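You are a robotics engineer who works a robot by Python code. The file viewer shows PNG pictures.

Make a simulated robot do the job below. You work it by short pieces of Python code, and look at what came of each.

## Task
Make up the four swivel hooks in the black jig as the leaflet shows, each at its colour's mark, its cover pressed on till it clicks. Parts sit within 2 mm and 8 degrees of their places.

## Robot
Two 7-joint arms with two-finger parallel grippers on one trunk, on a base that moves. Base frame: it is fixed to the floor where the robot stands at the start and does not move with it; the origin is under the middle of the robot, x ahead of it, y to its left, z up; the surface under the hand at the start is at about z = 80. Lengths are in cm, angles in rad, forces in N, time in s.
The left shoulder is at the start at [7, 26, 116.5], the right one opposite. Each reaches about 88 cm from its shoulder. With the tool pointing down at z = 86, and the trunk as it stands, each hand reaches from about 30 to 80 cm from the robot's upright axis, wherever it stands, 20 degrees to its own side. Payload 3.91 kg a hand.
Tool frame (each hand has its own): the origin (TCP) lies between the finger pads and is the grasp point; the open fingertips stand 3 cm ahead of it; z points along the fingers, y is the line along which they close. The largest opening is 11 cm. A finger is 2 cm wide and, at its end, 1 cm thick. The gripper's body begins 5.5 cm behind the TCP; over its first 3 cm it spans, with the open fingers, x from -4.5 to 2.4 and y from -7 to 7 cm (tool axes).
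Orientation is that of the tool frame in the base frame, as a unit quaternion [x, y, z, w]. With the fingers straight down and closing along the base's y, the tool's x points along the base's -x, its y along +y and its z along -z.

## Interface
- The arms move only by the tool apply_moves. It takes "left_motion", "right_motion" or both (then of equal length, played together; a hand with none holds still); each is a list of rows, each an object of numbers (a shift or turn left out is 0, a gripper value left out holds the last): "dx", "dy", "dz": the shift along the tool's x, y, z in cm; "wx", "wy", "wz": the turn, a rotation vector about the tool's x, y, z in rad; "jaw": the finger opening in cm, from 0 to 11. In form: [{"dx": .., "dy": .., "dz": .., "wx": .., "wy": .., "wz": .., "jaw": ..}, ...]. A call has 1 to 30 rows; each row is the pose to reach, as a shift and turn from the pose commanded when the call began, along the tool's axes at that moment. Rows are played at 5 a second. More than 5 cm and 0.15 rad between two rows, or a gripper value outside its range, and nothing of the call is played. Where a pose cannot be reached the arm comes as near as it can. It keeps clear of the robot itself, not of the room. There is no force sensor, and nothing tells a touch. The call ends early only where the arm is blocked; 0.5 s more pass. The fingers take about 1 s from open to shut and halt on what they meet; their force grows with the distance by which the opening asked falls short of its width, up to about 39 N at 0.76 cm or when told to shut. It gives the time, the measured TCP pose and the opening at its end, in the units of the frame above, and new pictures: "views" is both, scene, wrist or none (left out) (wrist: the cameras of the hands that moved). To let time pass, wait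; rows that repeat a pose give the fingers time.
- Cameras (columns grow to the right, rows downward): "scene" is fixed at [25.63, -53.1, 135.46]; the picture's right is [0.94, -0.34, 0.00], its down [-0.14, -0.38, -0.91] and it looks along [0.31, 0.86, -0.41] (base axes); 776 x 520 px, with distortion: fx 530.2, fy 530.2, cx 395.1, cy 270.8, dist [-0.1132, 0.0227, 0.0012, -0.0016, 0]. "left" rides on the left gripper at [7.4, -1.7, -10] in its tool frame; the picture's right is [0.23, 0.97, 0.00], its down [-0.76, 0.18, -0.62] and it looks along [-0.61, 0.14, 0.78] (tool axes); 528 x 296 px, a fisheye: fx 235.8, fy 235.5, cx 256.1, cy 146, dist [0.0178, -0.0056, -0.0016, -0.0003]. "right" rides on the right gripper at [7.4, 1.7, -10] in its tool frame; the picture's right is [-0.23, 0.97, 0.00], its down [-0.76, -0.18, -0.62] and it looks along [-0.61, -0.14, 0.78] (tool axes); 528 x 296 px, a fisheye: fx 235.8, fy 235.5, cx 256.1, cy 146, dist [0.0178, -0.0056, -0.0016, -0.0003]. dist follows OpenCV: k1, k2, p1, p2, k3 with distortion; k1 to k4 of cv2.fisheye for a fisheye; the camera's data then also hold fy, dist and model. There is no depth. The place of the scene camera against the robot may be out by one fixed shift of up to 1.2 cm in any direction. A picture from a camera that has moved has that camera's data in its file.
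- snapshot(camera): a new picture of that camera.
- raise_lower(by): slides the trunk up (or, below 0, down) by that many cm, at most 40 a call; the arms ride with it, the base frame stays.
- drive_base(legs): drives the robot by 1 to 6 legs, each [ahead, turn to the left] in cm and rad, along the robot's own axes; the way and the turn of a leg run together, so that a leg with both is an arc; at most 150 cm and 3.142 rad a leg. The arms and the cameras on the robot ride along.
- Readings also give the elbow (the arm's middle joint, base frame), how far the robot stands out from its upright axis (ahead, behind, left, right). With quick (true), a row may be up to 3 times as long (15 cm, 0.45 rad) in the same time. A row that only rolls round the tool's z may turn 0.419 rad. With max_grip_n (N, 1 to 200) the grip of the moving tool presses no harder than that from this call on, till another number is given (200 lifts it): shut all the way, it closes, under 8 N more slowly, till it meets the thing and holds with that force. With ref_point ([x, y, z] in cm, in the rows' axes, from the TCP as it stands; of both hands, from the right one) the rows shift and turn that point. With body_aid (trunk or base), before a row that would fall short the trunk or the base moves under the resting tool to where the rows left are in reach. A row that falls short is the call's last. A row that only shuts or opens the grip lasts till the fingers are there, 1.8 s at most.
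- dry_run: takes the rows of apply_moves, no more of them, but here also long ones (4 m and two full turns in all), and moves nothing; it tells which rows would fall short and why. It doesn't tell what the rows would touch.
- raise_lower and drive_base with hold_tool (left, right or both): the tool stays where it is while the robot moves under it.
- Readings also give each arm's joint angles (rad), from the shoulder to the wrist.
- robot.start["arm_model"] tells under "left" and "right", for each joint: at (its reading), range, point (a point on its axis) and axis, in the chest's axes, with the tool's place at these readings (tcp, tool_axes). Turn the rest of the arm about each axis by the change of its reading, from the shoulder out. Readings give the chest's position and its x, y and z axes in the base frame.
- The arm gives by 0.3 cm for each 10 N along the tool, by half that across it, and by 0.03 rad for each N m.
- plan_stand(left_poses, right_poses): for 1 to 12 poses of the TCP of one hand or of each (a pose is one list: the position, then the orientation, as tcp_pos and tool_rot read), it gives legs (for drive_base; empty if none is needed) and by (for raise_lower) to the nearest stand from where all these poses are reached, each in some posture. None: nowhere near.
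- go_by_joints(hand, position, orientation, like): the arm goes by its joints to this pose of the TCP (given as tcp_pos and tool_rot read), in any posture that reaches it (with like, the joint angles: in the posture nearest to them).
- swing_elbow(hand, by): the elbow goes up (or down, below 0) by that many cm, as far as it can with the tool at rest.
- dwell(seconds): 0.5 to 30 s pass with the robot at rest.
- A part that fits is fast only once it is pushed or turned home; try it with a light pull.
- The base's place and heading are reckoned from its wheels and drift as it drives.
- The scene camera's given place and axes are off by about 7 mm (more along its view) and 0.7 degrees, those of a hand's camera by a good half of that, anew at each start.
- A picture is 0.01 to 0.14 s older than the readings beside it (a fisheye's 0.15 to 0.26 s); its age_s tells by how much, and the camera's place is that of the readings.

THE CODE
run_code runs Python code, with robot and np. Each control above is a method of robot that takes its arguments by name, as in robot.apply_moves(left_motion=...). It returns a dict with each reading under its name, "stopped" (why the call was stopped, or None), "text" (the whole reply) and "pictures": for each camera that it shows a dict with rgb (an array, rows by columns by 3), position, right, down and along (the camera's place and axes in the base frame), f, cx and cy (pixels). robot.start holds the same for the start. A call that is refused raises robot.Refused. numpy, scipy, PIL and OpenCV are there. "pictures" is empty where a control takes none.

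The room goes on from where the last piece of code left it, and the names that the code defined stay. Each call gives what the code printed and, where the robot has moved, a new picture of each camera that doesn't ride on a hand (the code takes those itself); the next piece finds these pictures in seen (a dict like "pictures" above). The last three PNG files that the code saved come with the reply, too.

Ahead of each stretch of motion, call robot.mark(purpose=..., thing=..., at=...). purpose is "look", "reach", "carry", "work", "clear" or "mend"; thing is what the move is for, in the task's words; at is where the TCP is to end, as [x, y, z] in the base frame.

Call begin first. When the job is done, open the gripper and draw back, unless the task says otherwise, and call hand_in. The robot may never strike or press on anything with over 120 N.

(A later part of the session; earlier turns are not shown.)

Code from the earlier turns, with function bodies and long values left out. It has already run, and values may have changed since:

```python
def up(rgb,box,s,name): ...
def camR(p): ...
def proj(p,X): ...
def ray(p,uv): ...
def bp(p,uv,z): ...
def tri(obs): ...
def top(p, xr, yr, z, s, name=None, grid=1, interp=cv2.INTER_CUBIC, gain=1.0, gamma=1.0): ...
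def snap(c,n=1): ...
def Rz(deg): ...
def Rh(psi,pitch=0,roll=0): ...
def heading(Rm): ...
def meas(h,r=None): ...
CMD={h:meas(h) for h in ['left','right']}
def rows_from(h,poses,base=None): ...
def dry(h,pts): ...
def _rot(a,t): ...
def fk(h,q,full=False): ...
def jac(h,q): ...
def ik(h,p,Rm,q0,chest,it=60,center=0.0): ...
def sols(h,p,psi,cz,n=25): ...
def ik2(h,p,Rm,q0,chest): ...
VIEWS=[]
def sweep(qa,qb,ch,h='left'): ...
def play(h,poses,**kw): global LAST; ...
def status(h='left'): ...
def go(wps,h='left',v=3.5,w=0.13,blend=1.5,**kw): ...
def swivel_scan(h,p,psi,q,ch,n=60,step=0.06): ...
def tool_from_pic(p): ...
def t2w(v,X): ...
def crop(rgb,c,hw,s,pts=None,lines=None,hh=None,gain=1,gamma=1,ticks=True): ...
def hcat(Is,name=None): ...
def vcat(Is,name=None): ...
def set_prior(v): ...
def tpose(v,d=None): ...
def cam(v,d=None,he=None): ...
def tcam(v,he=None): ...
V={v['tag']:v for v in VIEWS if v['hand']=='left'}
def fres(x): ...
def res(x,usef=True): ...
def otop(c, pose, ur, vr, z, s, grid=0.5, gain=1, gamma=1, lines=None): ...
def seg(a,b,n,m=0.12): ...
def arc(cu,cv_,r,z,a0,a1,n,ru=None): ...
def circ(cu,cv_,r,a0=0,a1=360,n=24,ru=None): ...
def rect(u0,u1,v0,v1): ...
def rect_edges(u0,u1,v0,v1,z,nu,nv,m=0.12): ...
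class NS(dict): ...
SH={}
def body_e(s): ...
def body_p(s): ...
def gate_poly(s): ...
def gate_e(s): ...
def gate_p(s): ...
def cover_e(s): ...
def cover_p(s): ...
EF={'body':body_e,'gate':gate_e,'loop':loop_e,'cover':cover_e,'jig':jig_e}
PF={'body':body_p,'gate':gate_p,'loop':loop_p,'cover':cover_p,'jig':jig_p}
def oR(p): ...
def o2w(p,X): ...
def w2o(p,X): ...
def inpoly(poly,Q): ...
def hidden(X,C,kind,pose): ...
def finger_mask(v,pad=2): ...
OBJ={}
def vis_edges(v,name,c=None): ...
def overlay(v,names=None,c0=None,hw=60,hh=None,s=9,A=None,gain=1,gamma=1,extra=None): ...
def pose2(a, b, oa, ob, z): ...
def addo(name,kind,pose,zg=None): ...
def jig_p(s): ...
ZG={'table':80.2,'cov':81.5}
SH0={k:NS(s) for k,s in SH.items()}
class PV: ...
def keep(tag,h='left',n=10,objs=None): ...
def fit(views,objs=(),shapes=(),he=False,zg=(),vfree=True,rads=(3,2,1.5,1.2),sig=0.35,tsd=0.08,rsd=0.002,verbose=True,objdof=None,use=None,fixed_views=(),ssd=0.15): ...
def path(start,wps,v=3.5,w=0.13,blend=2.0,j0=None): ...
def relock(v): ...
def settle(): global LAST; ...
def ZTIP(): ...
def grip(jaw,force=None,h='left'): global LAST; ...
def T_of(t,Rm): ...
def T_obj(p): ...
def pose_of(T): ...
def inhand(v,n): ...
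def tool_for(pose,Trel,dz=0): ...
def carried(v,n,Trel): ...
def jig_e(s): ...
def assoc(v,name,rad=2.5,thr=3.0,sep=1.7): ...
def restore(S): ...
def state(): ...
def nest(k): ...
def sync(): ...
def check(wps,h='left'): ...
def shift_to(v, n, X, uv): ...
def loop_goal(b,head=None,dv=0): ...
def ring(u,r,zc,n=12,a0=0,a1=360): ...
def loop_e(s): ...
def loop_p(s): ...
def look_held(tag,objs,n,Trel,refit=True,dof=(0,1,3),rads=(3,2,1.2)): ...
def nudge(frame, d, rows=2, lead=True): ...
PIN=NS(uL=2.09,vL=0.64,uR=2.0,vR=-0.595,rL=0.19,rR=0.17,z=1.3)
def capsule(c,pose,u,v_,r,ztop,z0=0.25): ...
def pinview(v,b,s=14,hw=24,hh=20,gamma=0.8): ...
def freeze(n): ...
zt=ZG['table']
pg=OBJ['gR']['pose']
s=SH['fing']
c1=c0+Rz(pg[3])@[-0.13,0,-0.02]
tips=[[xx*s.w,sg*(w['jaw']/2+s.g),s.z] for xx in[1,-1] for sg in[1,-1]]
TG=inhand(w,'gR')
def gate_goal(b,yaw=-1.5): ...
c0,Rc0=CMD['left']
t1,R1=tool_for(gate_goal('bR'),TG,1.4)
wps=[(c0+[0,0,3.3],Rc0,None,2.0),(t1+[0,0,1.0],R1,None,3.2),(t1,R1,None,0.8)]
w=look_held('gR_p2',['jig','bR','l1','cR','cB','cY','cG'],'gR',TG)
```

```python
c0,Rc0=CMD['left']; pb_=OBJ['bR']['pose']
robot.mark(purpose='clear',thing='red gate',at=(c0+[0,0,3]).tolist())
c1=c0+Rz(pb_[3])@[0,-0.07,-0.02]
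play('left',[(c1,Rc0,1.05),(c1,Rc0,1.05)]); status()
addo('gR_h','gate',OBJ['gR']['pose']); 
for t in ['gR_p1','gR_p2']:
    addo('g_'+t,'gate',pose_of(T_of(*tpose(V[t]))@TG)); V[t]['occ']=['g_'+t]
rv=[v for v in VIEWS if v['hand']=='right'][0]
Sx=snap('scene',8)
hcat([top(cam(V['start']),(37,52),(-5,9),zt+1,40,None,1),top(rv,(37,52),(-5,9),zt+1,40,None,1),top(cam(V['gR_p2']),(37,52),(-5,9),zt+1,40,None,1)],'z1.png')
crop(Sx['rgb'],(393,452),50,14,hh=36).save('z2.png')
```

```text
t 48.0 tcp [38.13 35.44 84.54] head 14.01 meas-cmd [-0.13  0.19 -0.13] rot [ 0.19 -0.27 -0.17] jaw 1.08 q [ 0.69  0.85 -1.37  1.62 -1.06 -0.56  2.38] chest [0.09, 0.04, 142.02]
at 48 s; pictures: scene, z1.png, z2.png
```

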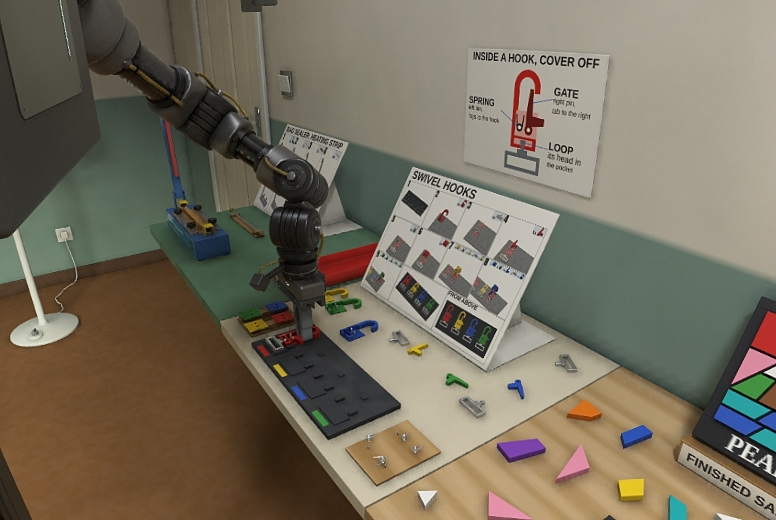

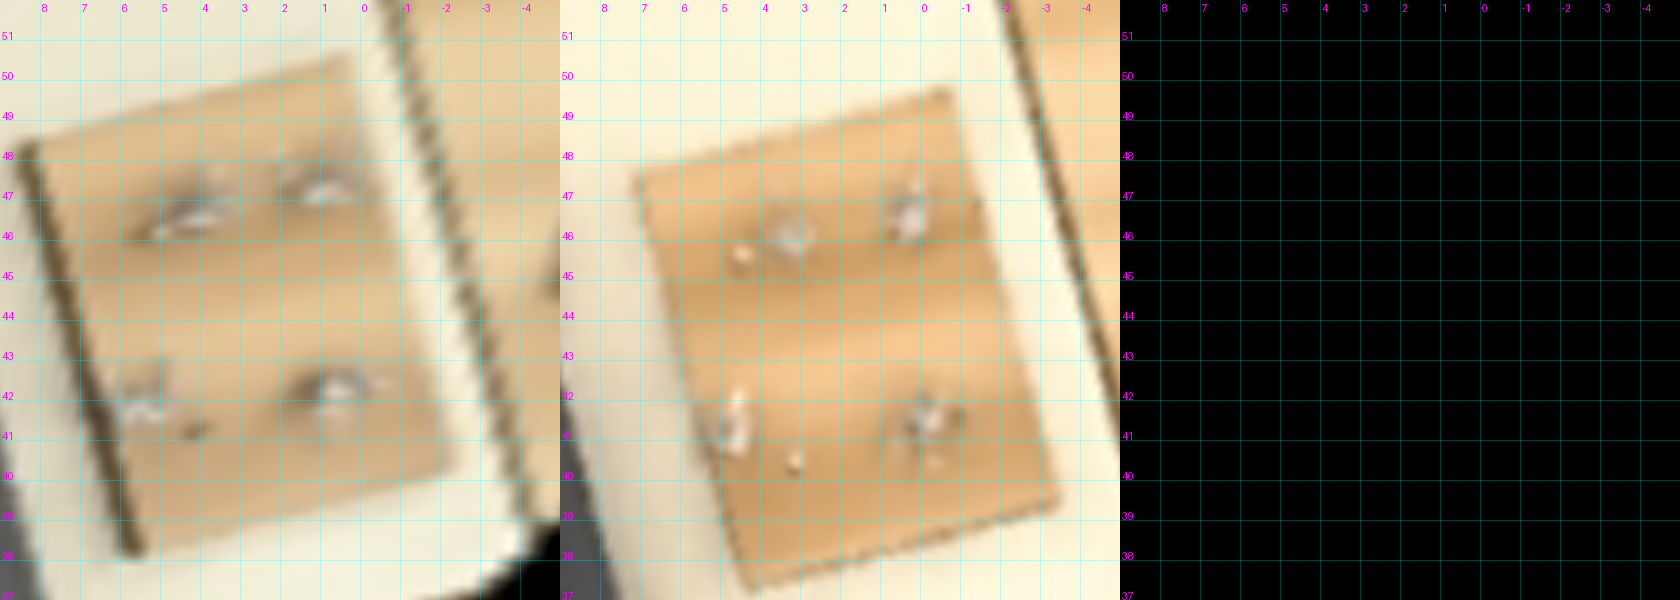

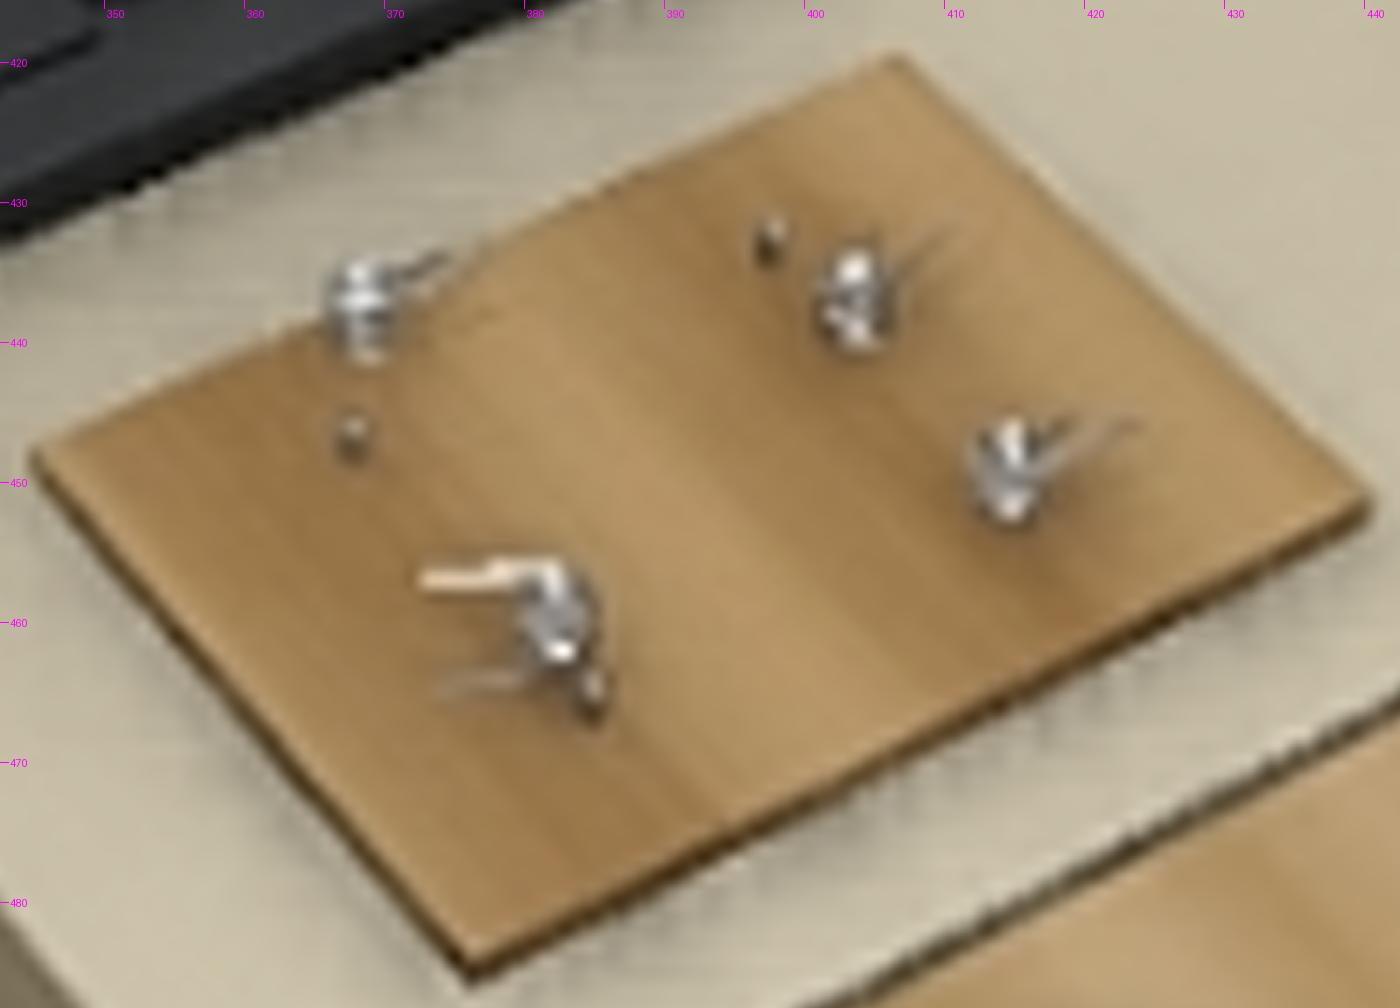

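```python
c0,Rc0=CMD['left']
G=np.array([41.9,5.2,zt+ZTIP()+2.4])
wps=[(c0+[0,0,1.4],Rc0,None,0.9),(c0+[0,0,3.0],Rc0,None,1.8),(G+[0,0,1.6],10,3.0,4.0),(G,10,None,1.5)]
if check(wps):
    robot.mark(purpose='reach',thing='spring for the red hook',at=G.tolist())
    go(wps); settle()
    w=keep('s1_h',objs=['jig'],n=16)
    fit([w],rads=(4,3,2,1.2),tsd=0.12)
    overlay(w,c0=(250,95),hw=230,hh=95,s=4).save('z2.png')
    crop(w['rgb'],(220,115),80,10,hh=55).save('z1.png')
    Sx=snap('scene',6); crop(Sx['rgb'],(295,338),40,14,hh=24).save('z3.png')
```

```text
t 51.2 tcp [41.87  5.39 85.33] head 9.98 meas-cmd [-0.03  0.19 -0.21] rot [-0.07 -0.47 -0.02] jaw 2.98 q [ 0.89  0.13 -1.56  1.3  -1.27 -0.63  2.81] chest [0.05, -0.09, 142.0]
s1_h d [-0.06 -0.    0.02] [ 0.09 -0.05 -0.02] jig:503,0.22
at 52 s; pictures: scene, z2.png, z1.png, z3.png
```

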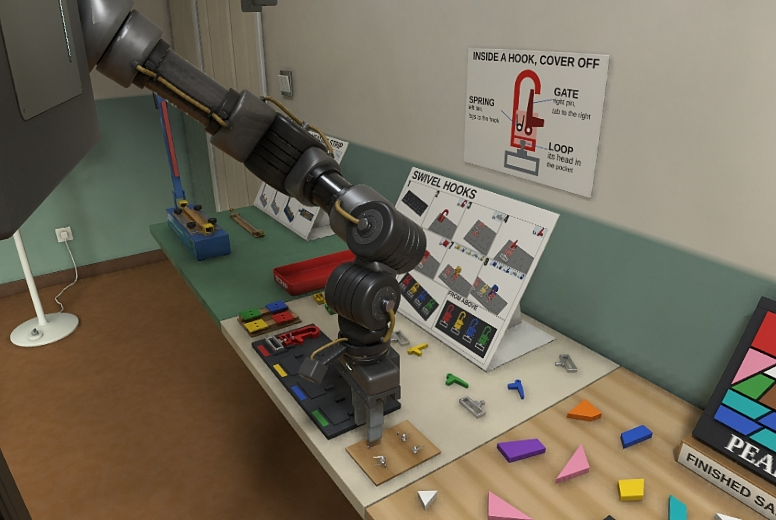

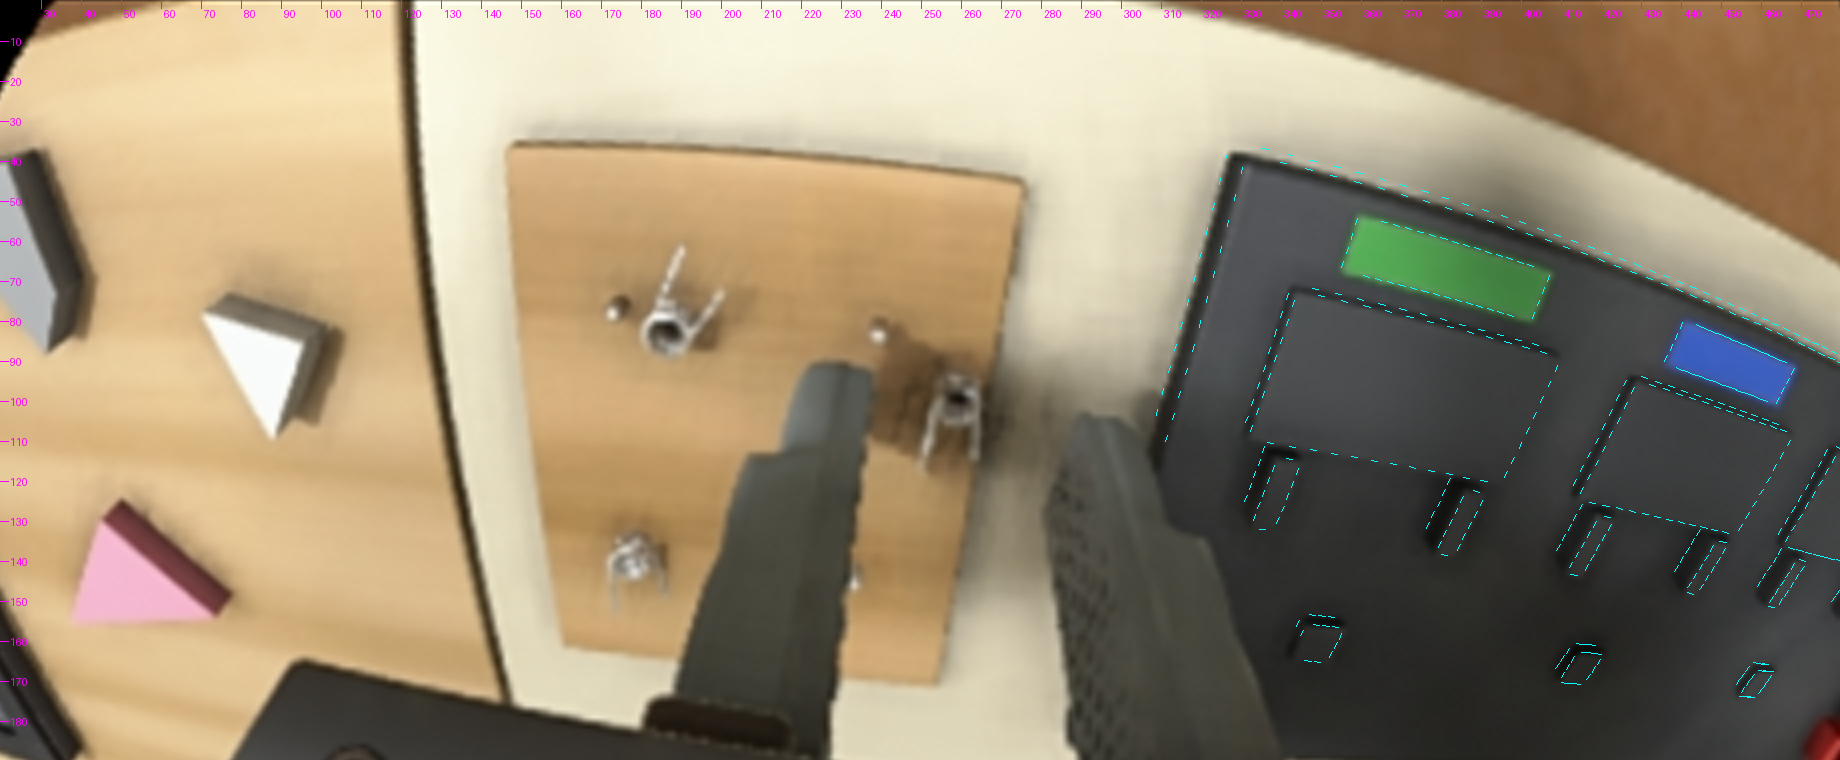

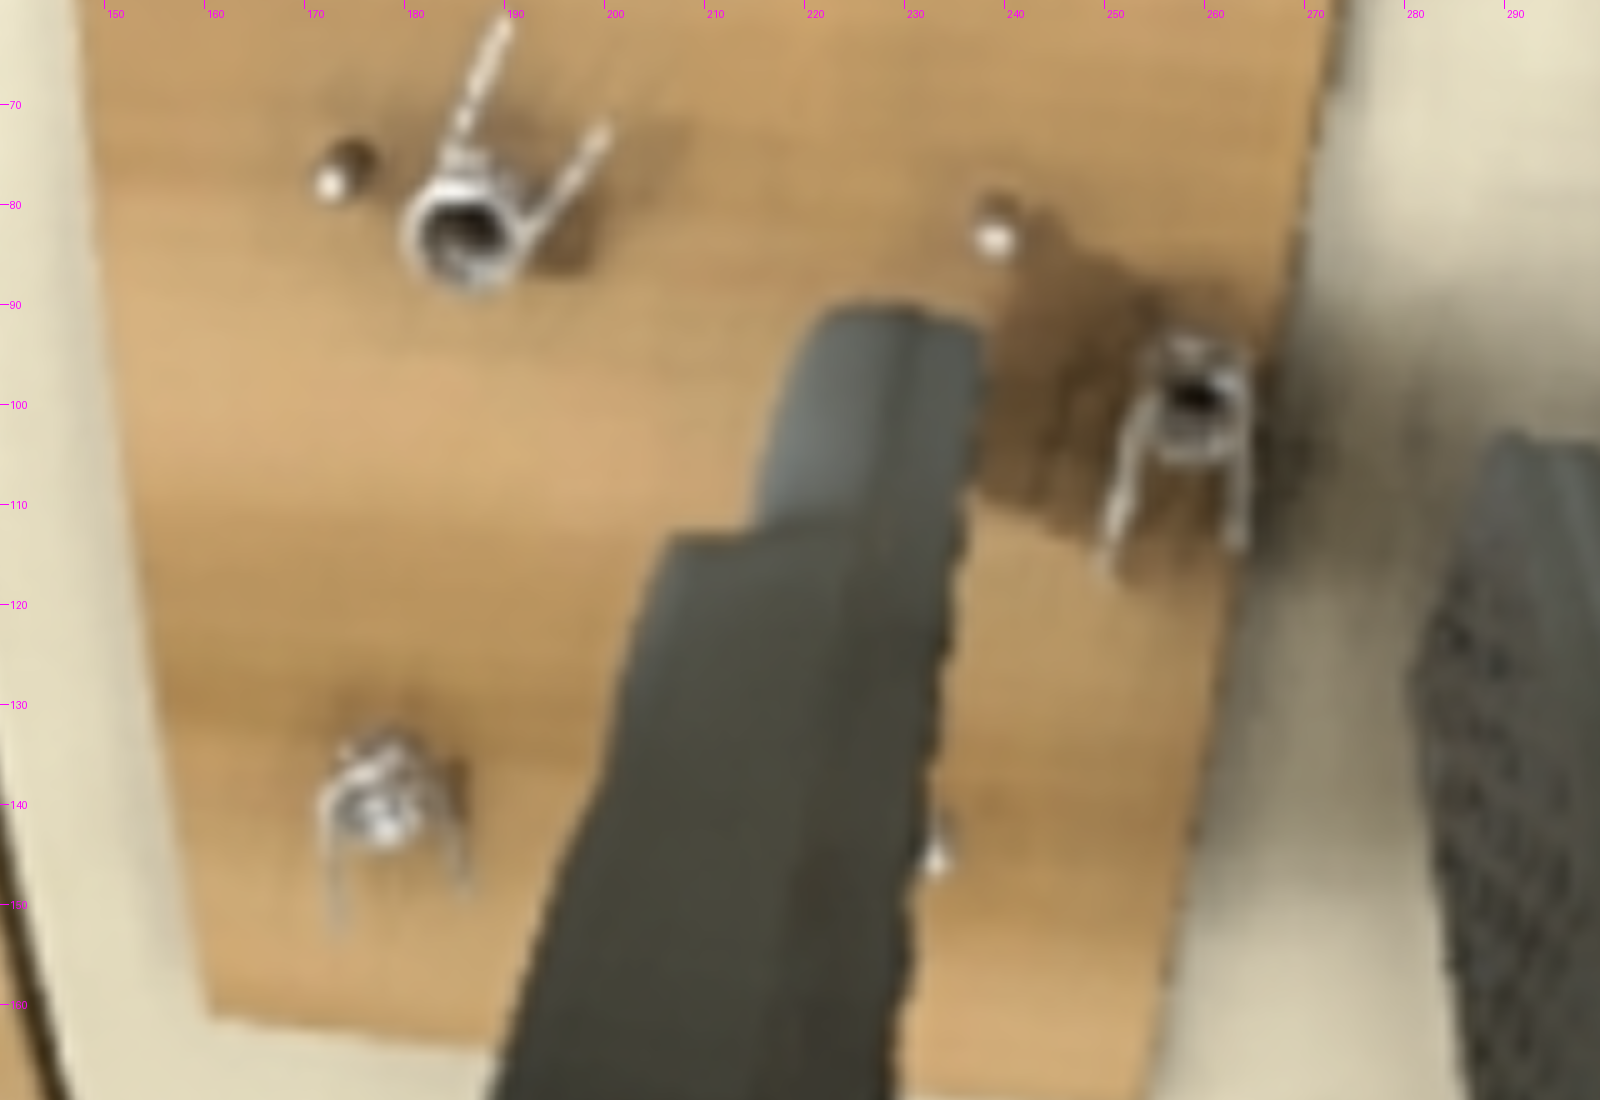

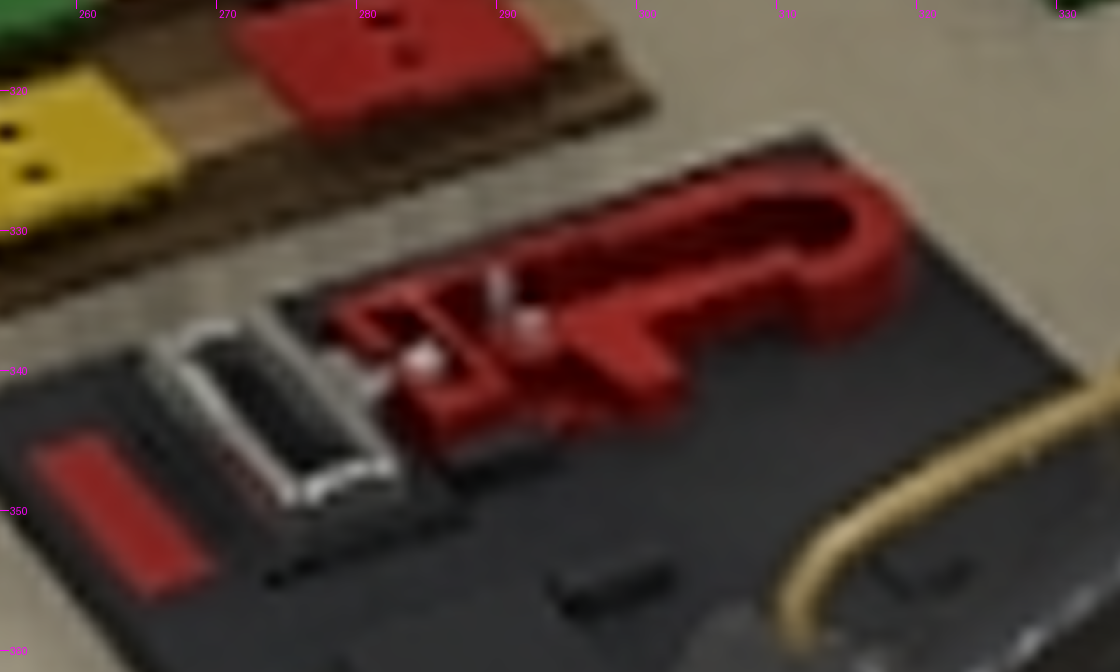

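```python
SH['board']=NS(a=5.35,b=4.1,T=0.35); SH0['board']=NS(SH['board'])
EF['board']=lambda s: np.vstack(rect_edges(-s.a,s.a,-s.b,s.b,s.T,30,24,.04)+rect_edges(-s.a,s.a,-s.b,s.b,0,30,24,.04))
PF['board']=lambda s: [(rect(-s.a,s.a,-s.b,s.b),0,s.T)]
c=cam(w); cs_=bp(c,[(146.5,36.5),(276,46),(254,171),(160.3,161.3)],zt+.35); print(cs_)
addo('brd','board',[*cs_.mean(0)[:2],zt,15.3],'table'); SH['board'].update(a=np.linalg.norm(cs_[0]-cs_[3])/2,b=np.linalg.norm(cs_[0]-cs_[1])/2)
w['objs']=['jig','brd']; V['start']['objs'].append('brd')
fit([w,V['start']],objs=['brd'],shapes=['board'],rads=(2.5,1.5,1.2),fixed_views=['start'],tsd=0.12)
zb=zt+SH['board'].T
print('pegs',bp(c,[(172.4,78),(239,83.5),(233,145.7)],zb+0.5))
for nm,uv in [('S1',(258.7,100.6)),('S4',(185.7,83.3)),('S3',(176.7,140.2))]: print(nm,bp(c,uv,zb+0.65))
S1=bp(c,(258.7,100.6),zb+.65); S4=bp(c,(185.7,83.3),zb+.65); S3=bp(c,(176.7,140.2),zb+.65)
vcat([hcat([otop(c,[*S[:2],zb,y],(-1.2,2),(-1.3,1.3),z,170,grid=0.25) for S,y in [(S1,10),(S4,165),(S3,20)]]) for z in [0.62,0.05]],'z1.png')
```

```text
[[40.42 -3.21 80.6 ]
 [38.23  4.81 80.6 ]
 [48.76  7.72 80.6 ]
 [51.04 -0.4  80.6 ]]
s1_h d [-0.06 -0.01  0.03] [ 0.06 -0.04 -0.02] jig:504,0.22 | brd:65,0.19
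start d [-0.02  0.02  0.02] [ 0.08  0.01 -0.04] bR0:93,0.24 | bB:91,0.28 | bG:132,0.20 | bY:131,0.31 | gR_1:56,0.16 | cR:92,0.22 | cB:80,0.27 | jig:308,0.20 | brd:59,0.11
board {'a': 5.511, 'b': 4.147, 'T': 0.414}
brd [44.604  2.166 80.245 15.172  0.     0.   ] sd [0.028 0.019 0.    0.13  0.    0.   ]
pegs [[42.46 -0.66 81.16]
 [41.29  3.59 81.16]
 [46.3   4.97 81.16]]
S1 [41.88  5.21 81.31]
S4 [42.45  0.32 81.31]
S3 [47.37  0.72 81.31]
at 52 s; pictures: z1.png
```

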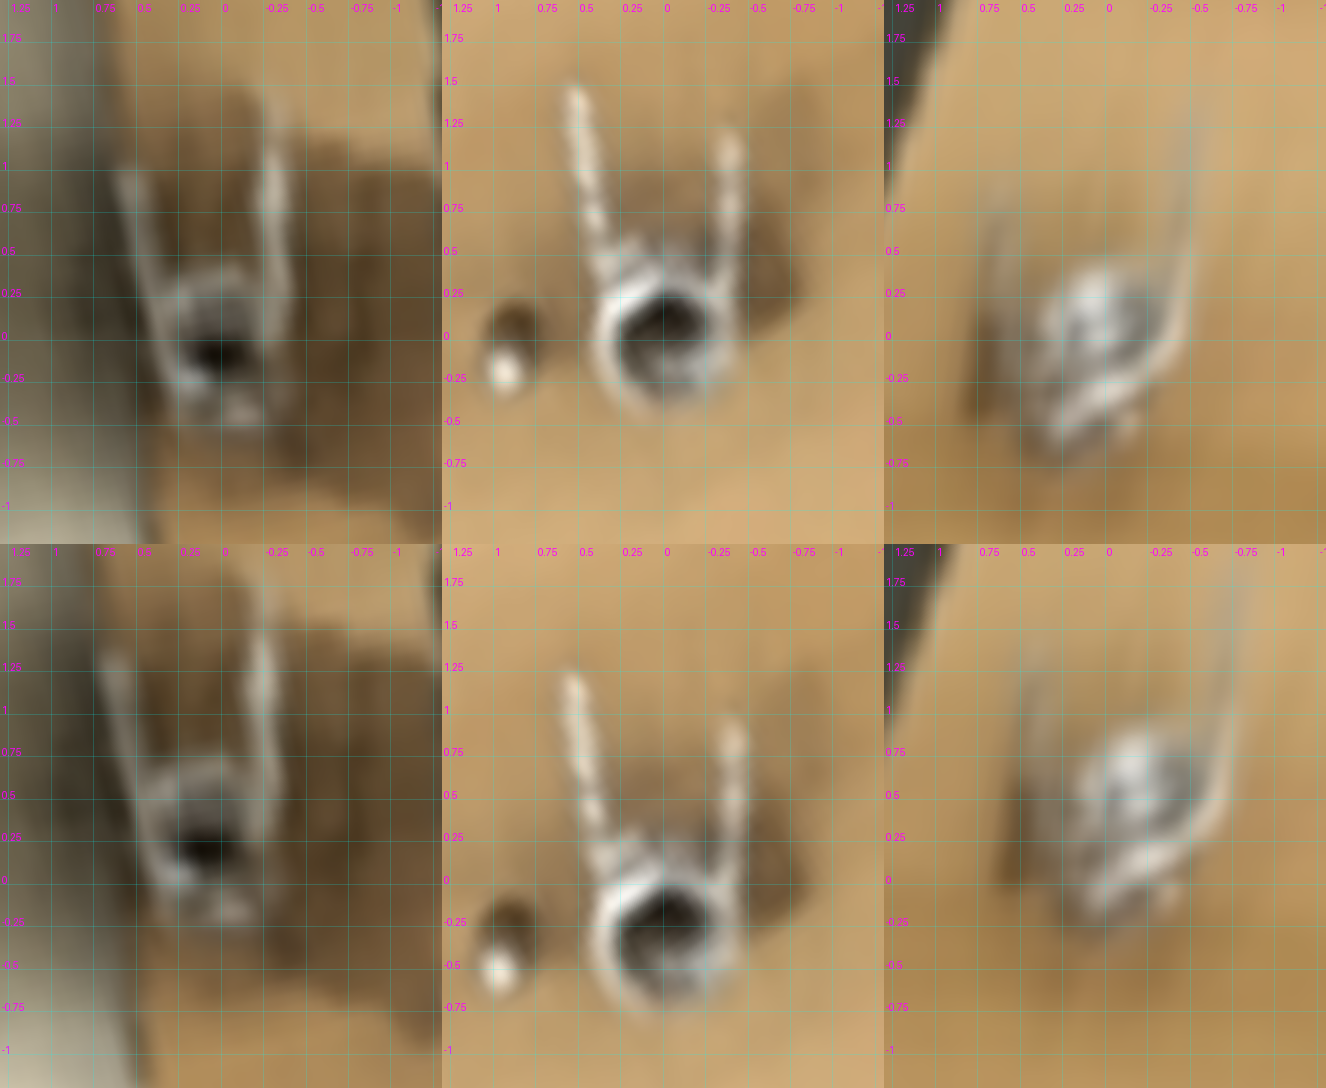

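```python
SPR=NS(ro=0.39,ri=0.28,H=0.58,L=1.27,a=5.5,rw=0.335)
def spring_lines(c,pose):
    s=SPR; a=np.radians(np.linspace(0,360,25)); ringp=lambda r,z: np.c_[r*np.cos(a),r*np.sin(a),np.full(25,z)]
    Ls=[(ringp(s.rw,s.H-0.055),(0,255,255,200)),(ringp(s.rw,0.055),(255,255,0,160))]
    for sg,z,col in [(-1,s.H-0.055,(0,255,255,200)),(1,0.055,(255,255,0,160))]:
        Rm=Rz(sg*s.a); Ls.append((np.array([Rm@[0,sg*s.rw,z],Rm@[s.L,sg*s.rw,z]]),col))
    return [(proj(c,o2w(pose,L)),col) for L,col in Ls]
def spview(v,pose,hw=20,hh=22,s=16,gamma=0.8,both=True,extra=None):
    c=cam(v); Ls=spring_lines(c,pose); c0=np.round(proj(c,o2w(pose,[0.4,0,.3])))
    a=crop(v['rgb'],c0,hw,s,lines=Ls+(extra or []),hh=hh,gamma=gamma)
    return hcat([a,crop(v['rgb'],c0,hw,s,hh=hh,gamma=gamma)]) if both else a
SP={'S1':np.array([*o2w([*S1[:2],zb,10],[0.12,0.05,0]),16,0,0]),'S4':np.array([*o2w([*S4[:2],zb,165],[-0.08,0,0]),169,0,0]),'S3':np.array([*o2w([*S3[:2],zb,20],[0.1,0,0]),17,0,0])}
vcat([spview(w,SP['S1']),spview(w,SP['S4'])],'z2.png')
relock(w); ps=SP['S1']; hd=ps[3]-3; G=ps[:3]+Rz(hd)@[0.68,0.07,0.33+ZTIP()]
robot.mark(purpose='reach',thing='spring for the red hook',at=G.tolist())
go([(G+[0,0,0.7],hd,1.7,0.6),(G,hd,None,0.4)],blend=1); settle()
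w=keep('s1_g',objs=['jig','brd'],n=16); fit([w],rads=(3,2,1.2),tsd=0.12)
print(w['jaw'],'tcp in spring',w2o(ps,tpose(w)[0]),tpose(w)[0]-CMD['left'][0])
spview(w,ps,hw=24,hh=24,s=15).save('z1.png')
```

```text
relock [ 0.01  0.1  -0.2 ] [ 0.03 -0.56 -0.08]
t 53.0 tcp [42.46  5.48 83.83] head 12.97 meas-cmd [-0.18 -0.02 -0.05] rot [ 0.33  0.15 -0.03] jaw 1.67 q [ 0.87  0.11 -1.56  1.22 -1.22 -0.62  2.79] chest [0.05, -0.1, 142.0]
s1_g d [0.07 0.   0.02] [-0.08 -0.02 -0.06] jig:425,0.21 | brd:65,0.17
1.67 tcp in spring [0.56 0.   3.21] [-0.11 -0.06 -0.01]
at 54 s; pictures: scene, z2.png, z1.png
```

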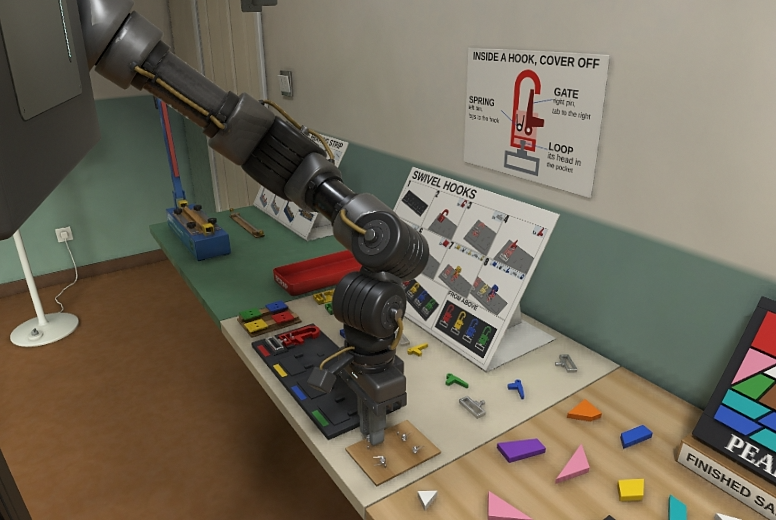

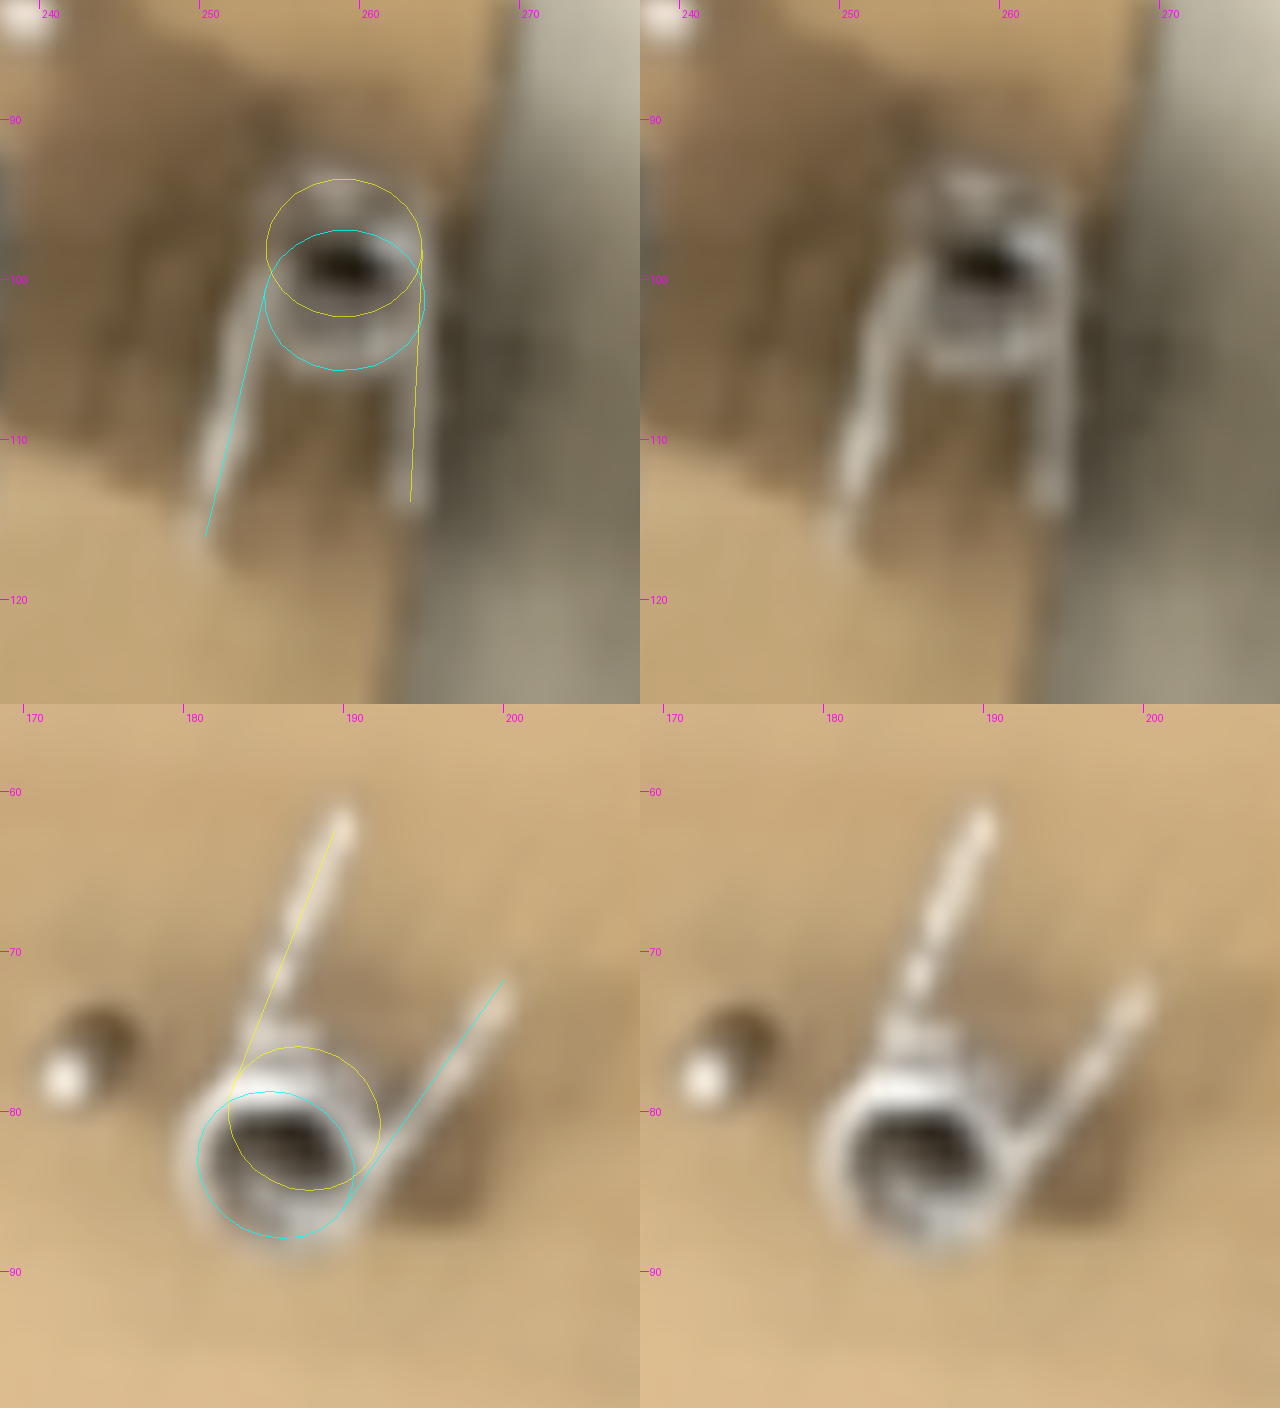

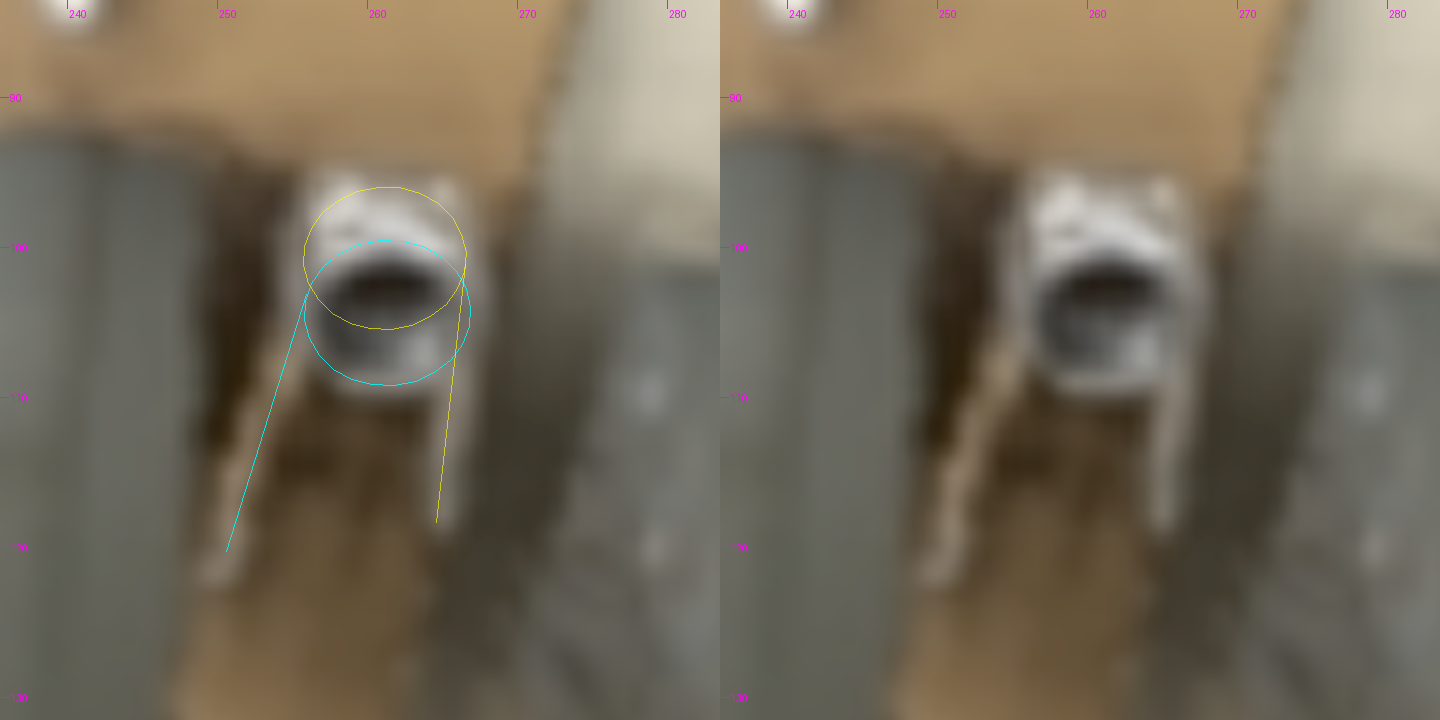

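```python
SPR.update(H=0.66,rw=0.355,ro=0.41,L=1.3); ps[:3]=o2w(ps,[-0.02,0,0])
grip(0,10); settle()
w=keep('s1_c',objs=['jig','brd'],n=16); fit([w],rads=(3,2,1.2),tsd=0.12)
print(w['jaw'],'tcp in spring',w2o(ps,tpose(w)[0]),tpose(w)[0]-CMD['left'][0])
spview(w,ps,hw=24,hh=24,s=15,gamma=0.7).save('z1.png')
```

```text
t 54.9 tcp [42.49  5.49 83.8 ] head 12.97 meas-cmd [-0.15 -0.01 -0.08] rot [ 0.33  0.15 -0.03] jaw 0.77 q [ 0.87  0.11 -1.56  1.21 -1.22 -0.62  2.78] chest [0.05, -0.11, 142.0]
s1_c d [0.08 0.   0.03] [-0.09 -0.02 -0.05] jig:422,0.20 | brd:53,0.11
0.77 tcp in spring [0.62 0.02 3.18] [-0.08 -0.04 -0.04]
at 55 s; pictures: scene, z1.png
```

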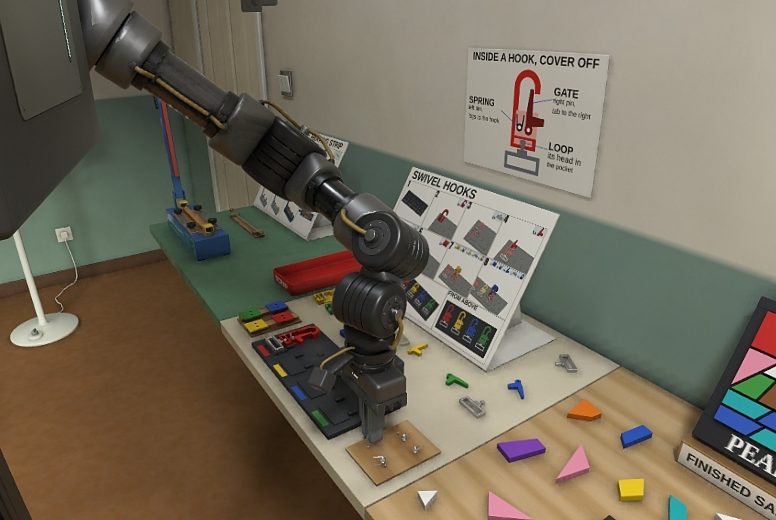

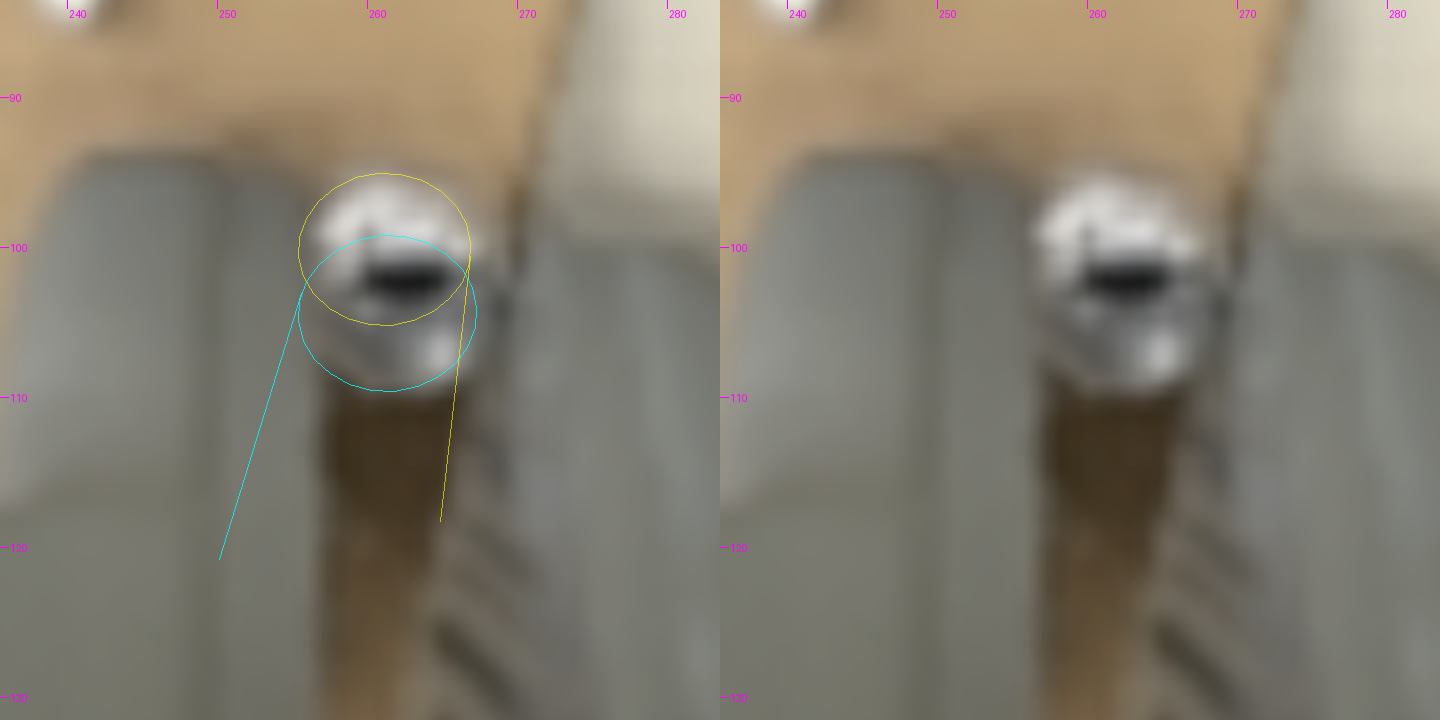

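```python
t,Rm=tpose(w); hd=heading(Rm)
ps2=np.array([*(ps[:3]+Rz(hd)@[0,0.06,0]),hd+5.5,0,0]); TS=np.linalg.inv(T_of(t,Rm))@T_obj(ps2); print(TS[:3,3])
def spring_goal(b,z,yaw=-2.5):
    p=OBJ[b]['pose']; return np.array([*o2w(p,[PIN.uL,PIN.vL,z]),p[3]+yaw,0,0])
OBJ['gR']['pose']=gate_goal('bR'); ZG['floor']=OBJ['gR']['pose'][2]; OBJ['gR']['zg']='floor'
relock(w); c0,Rc0=CMD['left']
t1,R1=tool_for(spring_goal('bR',1.7),TS)
wps=[(c0+[0,0,3.0],Rc0,None,1.8),(t1+[0,0,1.2],R1,None,3.8),(t1,R1,None,0.9)]
def pinlines(c,b): p=OBJ[b]['pose']; return [(capsule(c,p,PIN.uL,PIN.vL,PIN.rL,PIN.z),(0,255,0,200)),(capsule(c,p,PIN.uR,PIN.vR,PIN.rR,PIN.z),(0,255,0,200))]
if check(wps):
    robot.mark(purpose='carry',thing='spring onto the left pin',at=(t1-[0,0,0.55]).tolist())
    go(wps); settle()
    w=keep('s1_p1',objs=['jig','bR','l1','cR','cB','cY','cG'],n=16); w['occ']=['gR']; fit([w],rads=(3,2,1.2),tsd=0.12)
    sp=pose_of(T_of(*tpose(w))@TS); print(w['jaw'],'spring in body',w2o(OBJ['bR']['pose'],sp[:3]),sp[3:]-OBJ['bR']['pose'][3:],tpose(w)[0]-CMD['left'][0])
    spview(w,sp,hw=24,hh=26,s=15,gamma=0.7,extra=pinlines(cam(w),'bR')).save('z1.png')
    overlay(w,['bR','gR','l1'],c0=(250,100),hw=60,hh=55,s=10,gamma=0.8).save('z2.png')
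```

```text
[ 0.61 -0.    3.18]
relock [-0.08 -0.04 -0.04] [ 0.18  0.17 -0.08]
t 58.5 tcp [35.96 35.88 86.03] head 7.34 meas-cmd [-0.23 -0.07 -0.01] rot [-0.1   0.2   0.18] jaw 0.77 q [ 0.78  0.91 -1.52  1.73 -1.02 -0.54  2.36] chest [0.04, -0.07, 142.04]
s1_p1 d [ 0.1  -0.01  0.04] [-0.05 -0.07 -0.04] jig:395,0.24 | bR:61,0.55 | l1:89,0.79 | cR:44,0.16 | cB:44,0.27 | cY:68,0.10 | cG:68,0.22
0.77 spring in body [2.03 0.56 1.78] [-2.34 -0.08  0.06] [-0.04 -0.09  0.08]
at 59 s; pictures: scene, z1.png, z2.png
```

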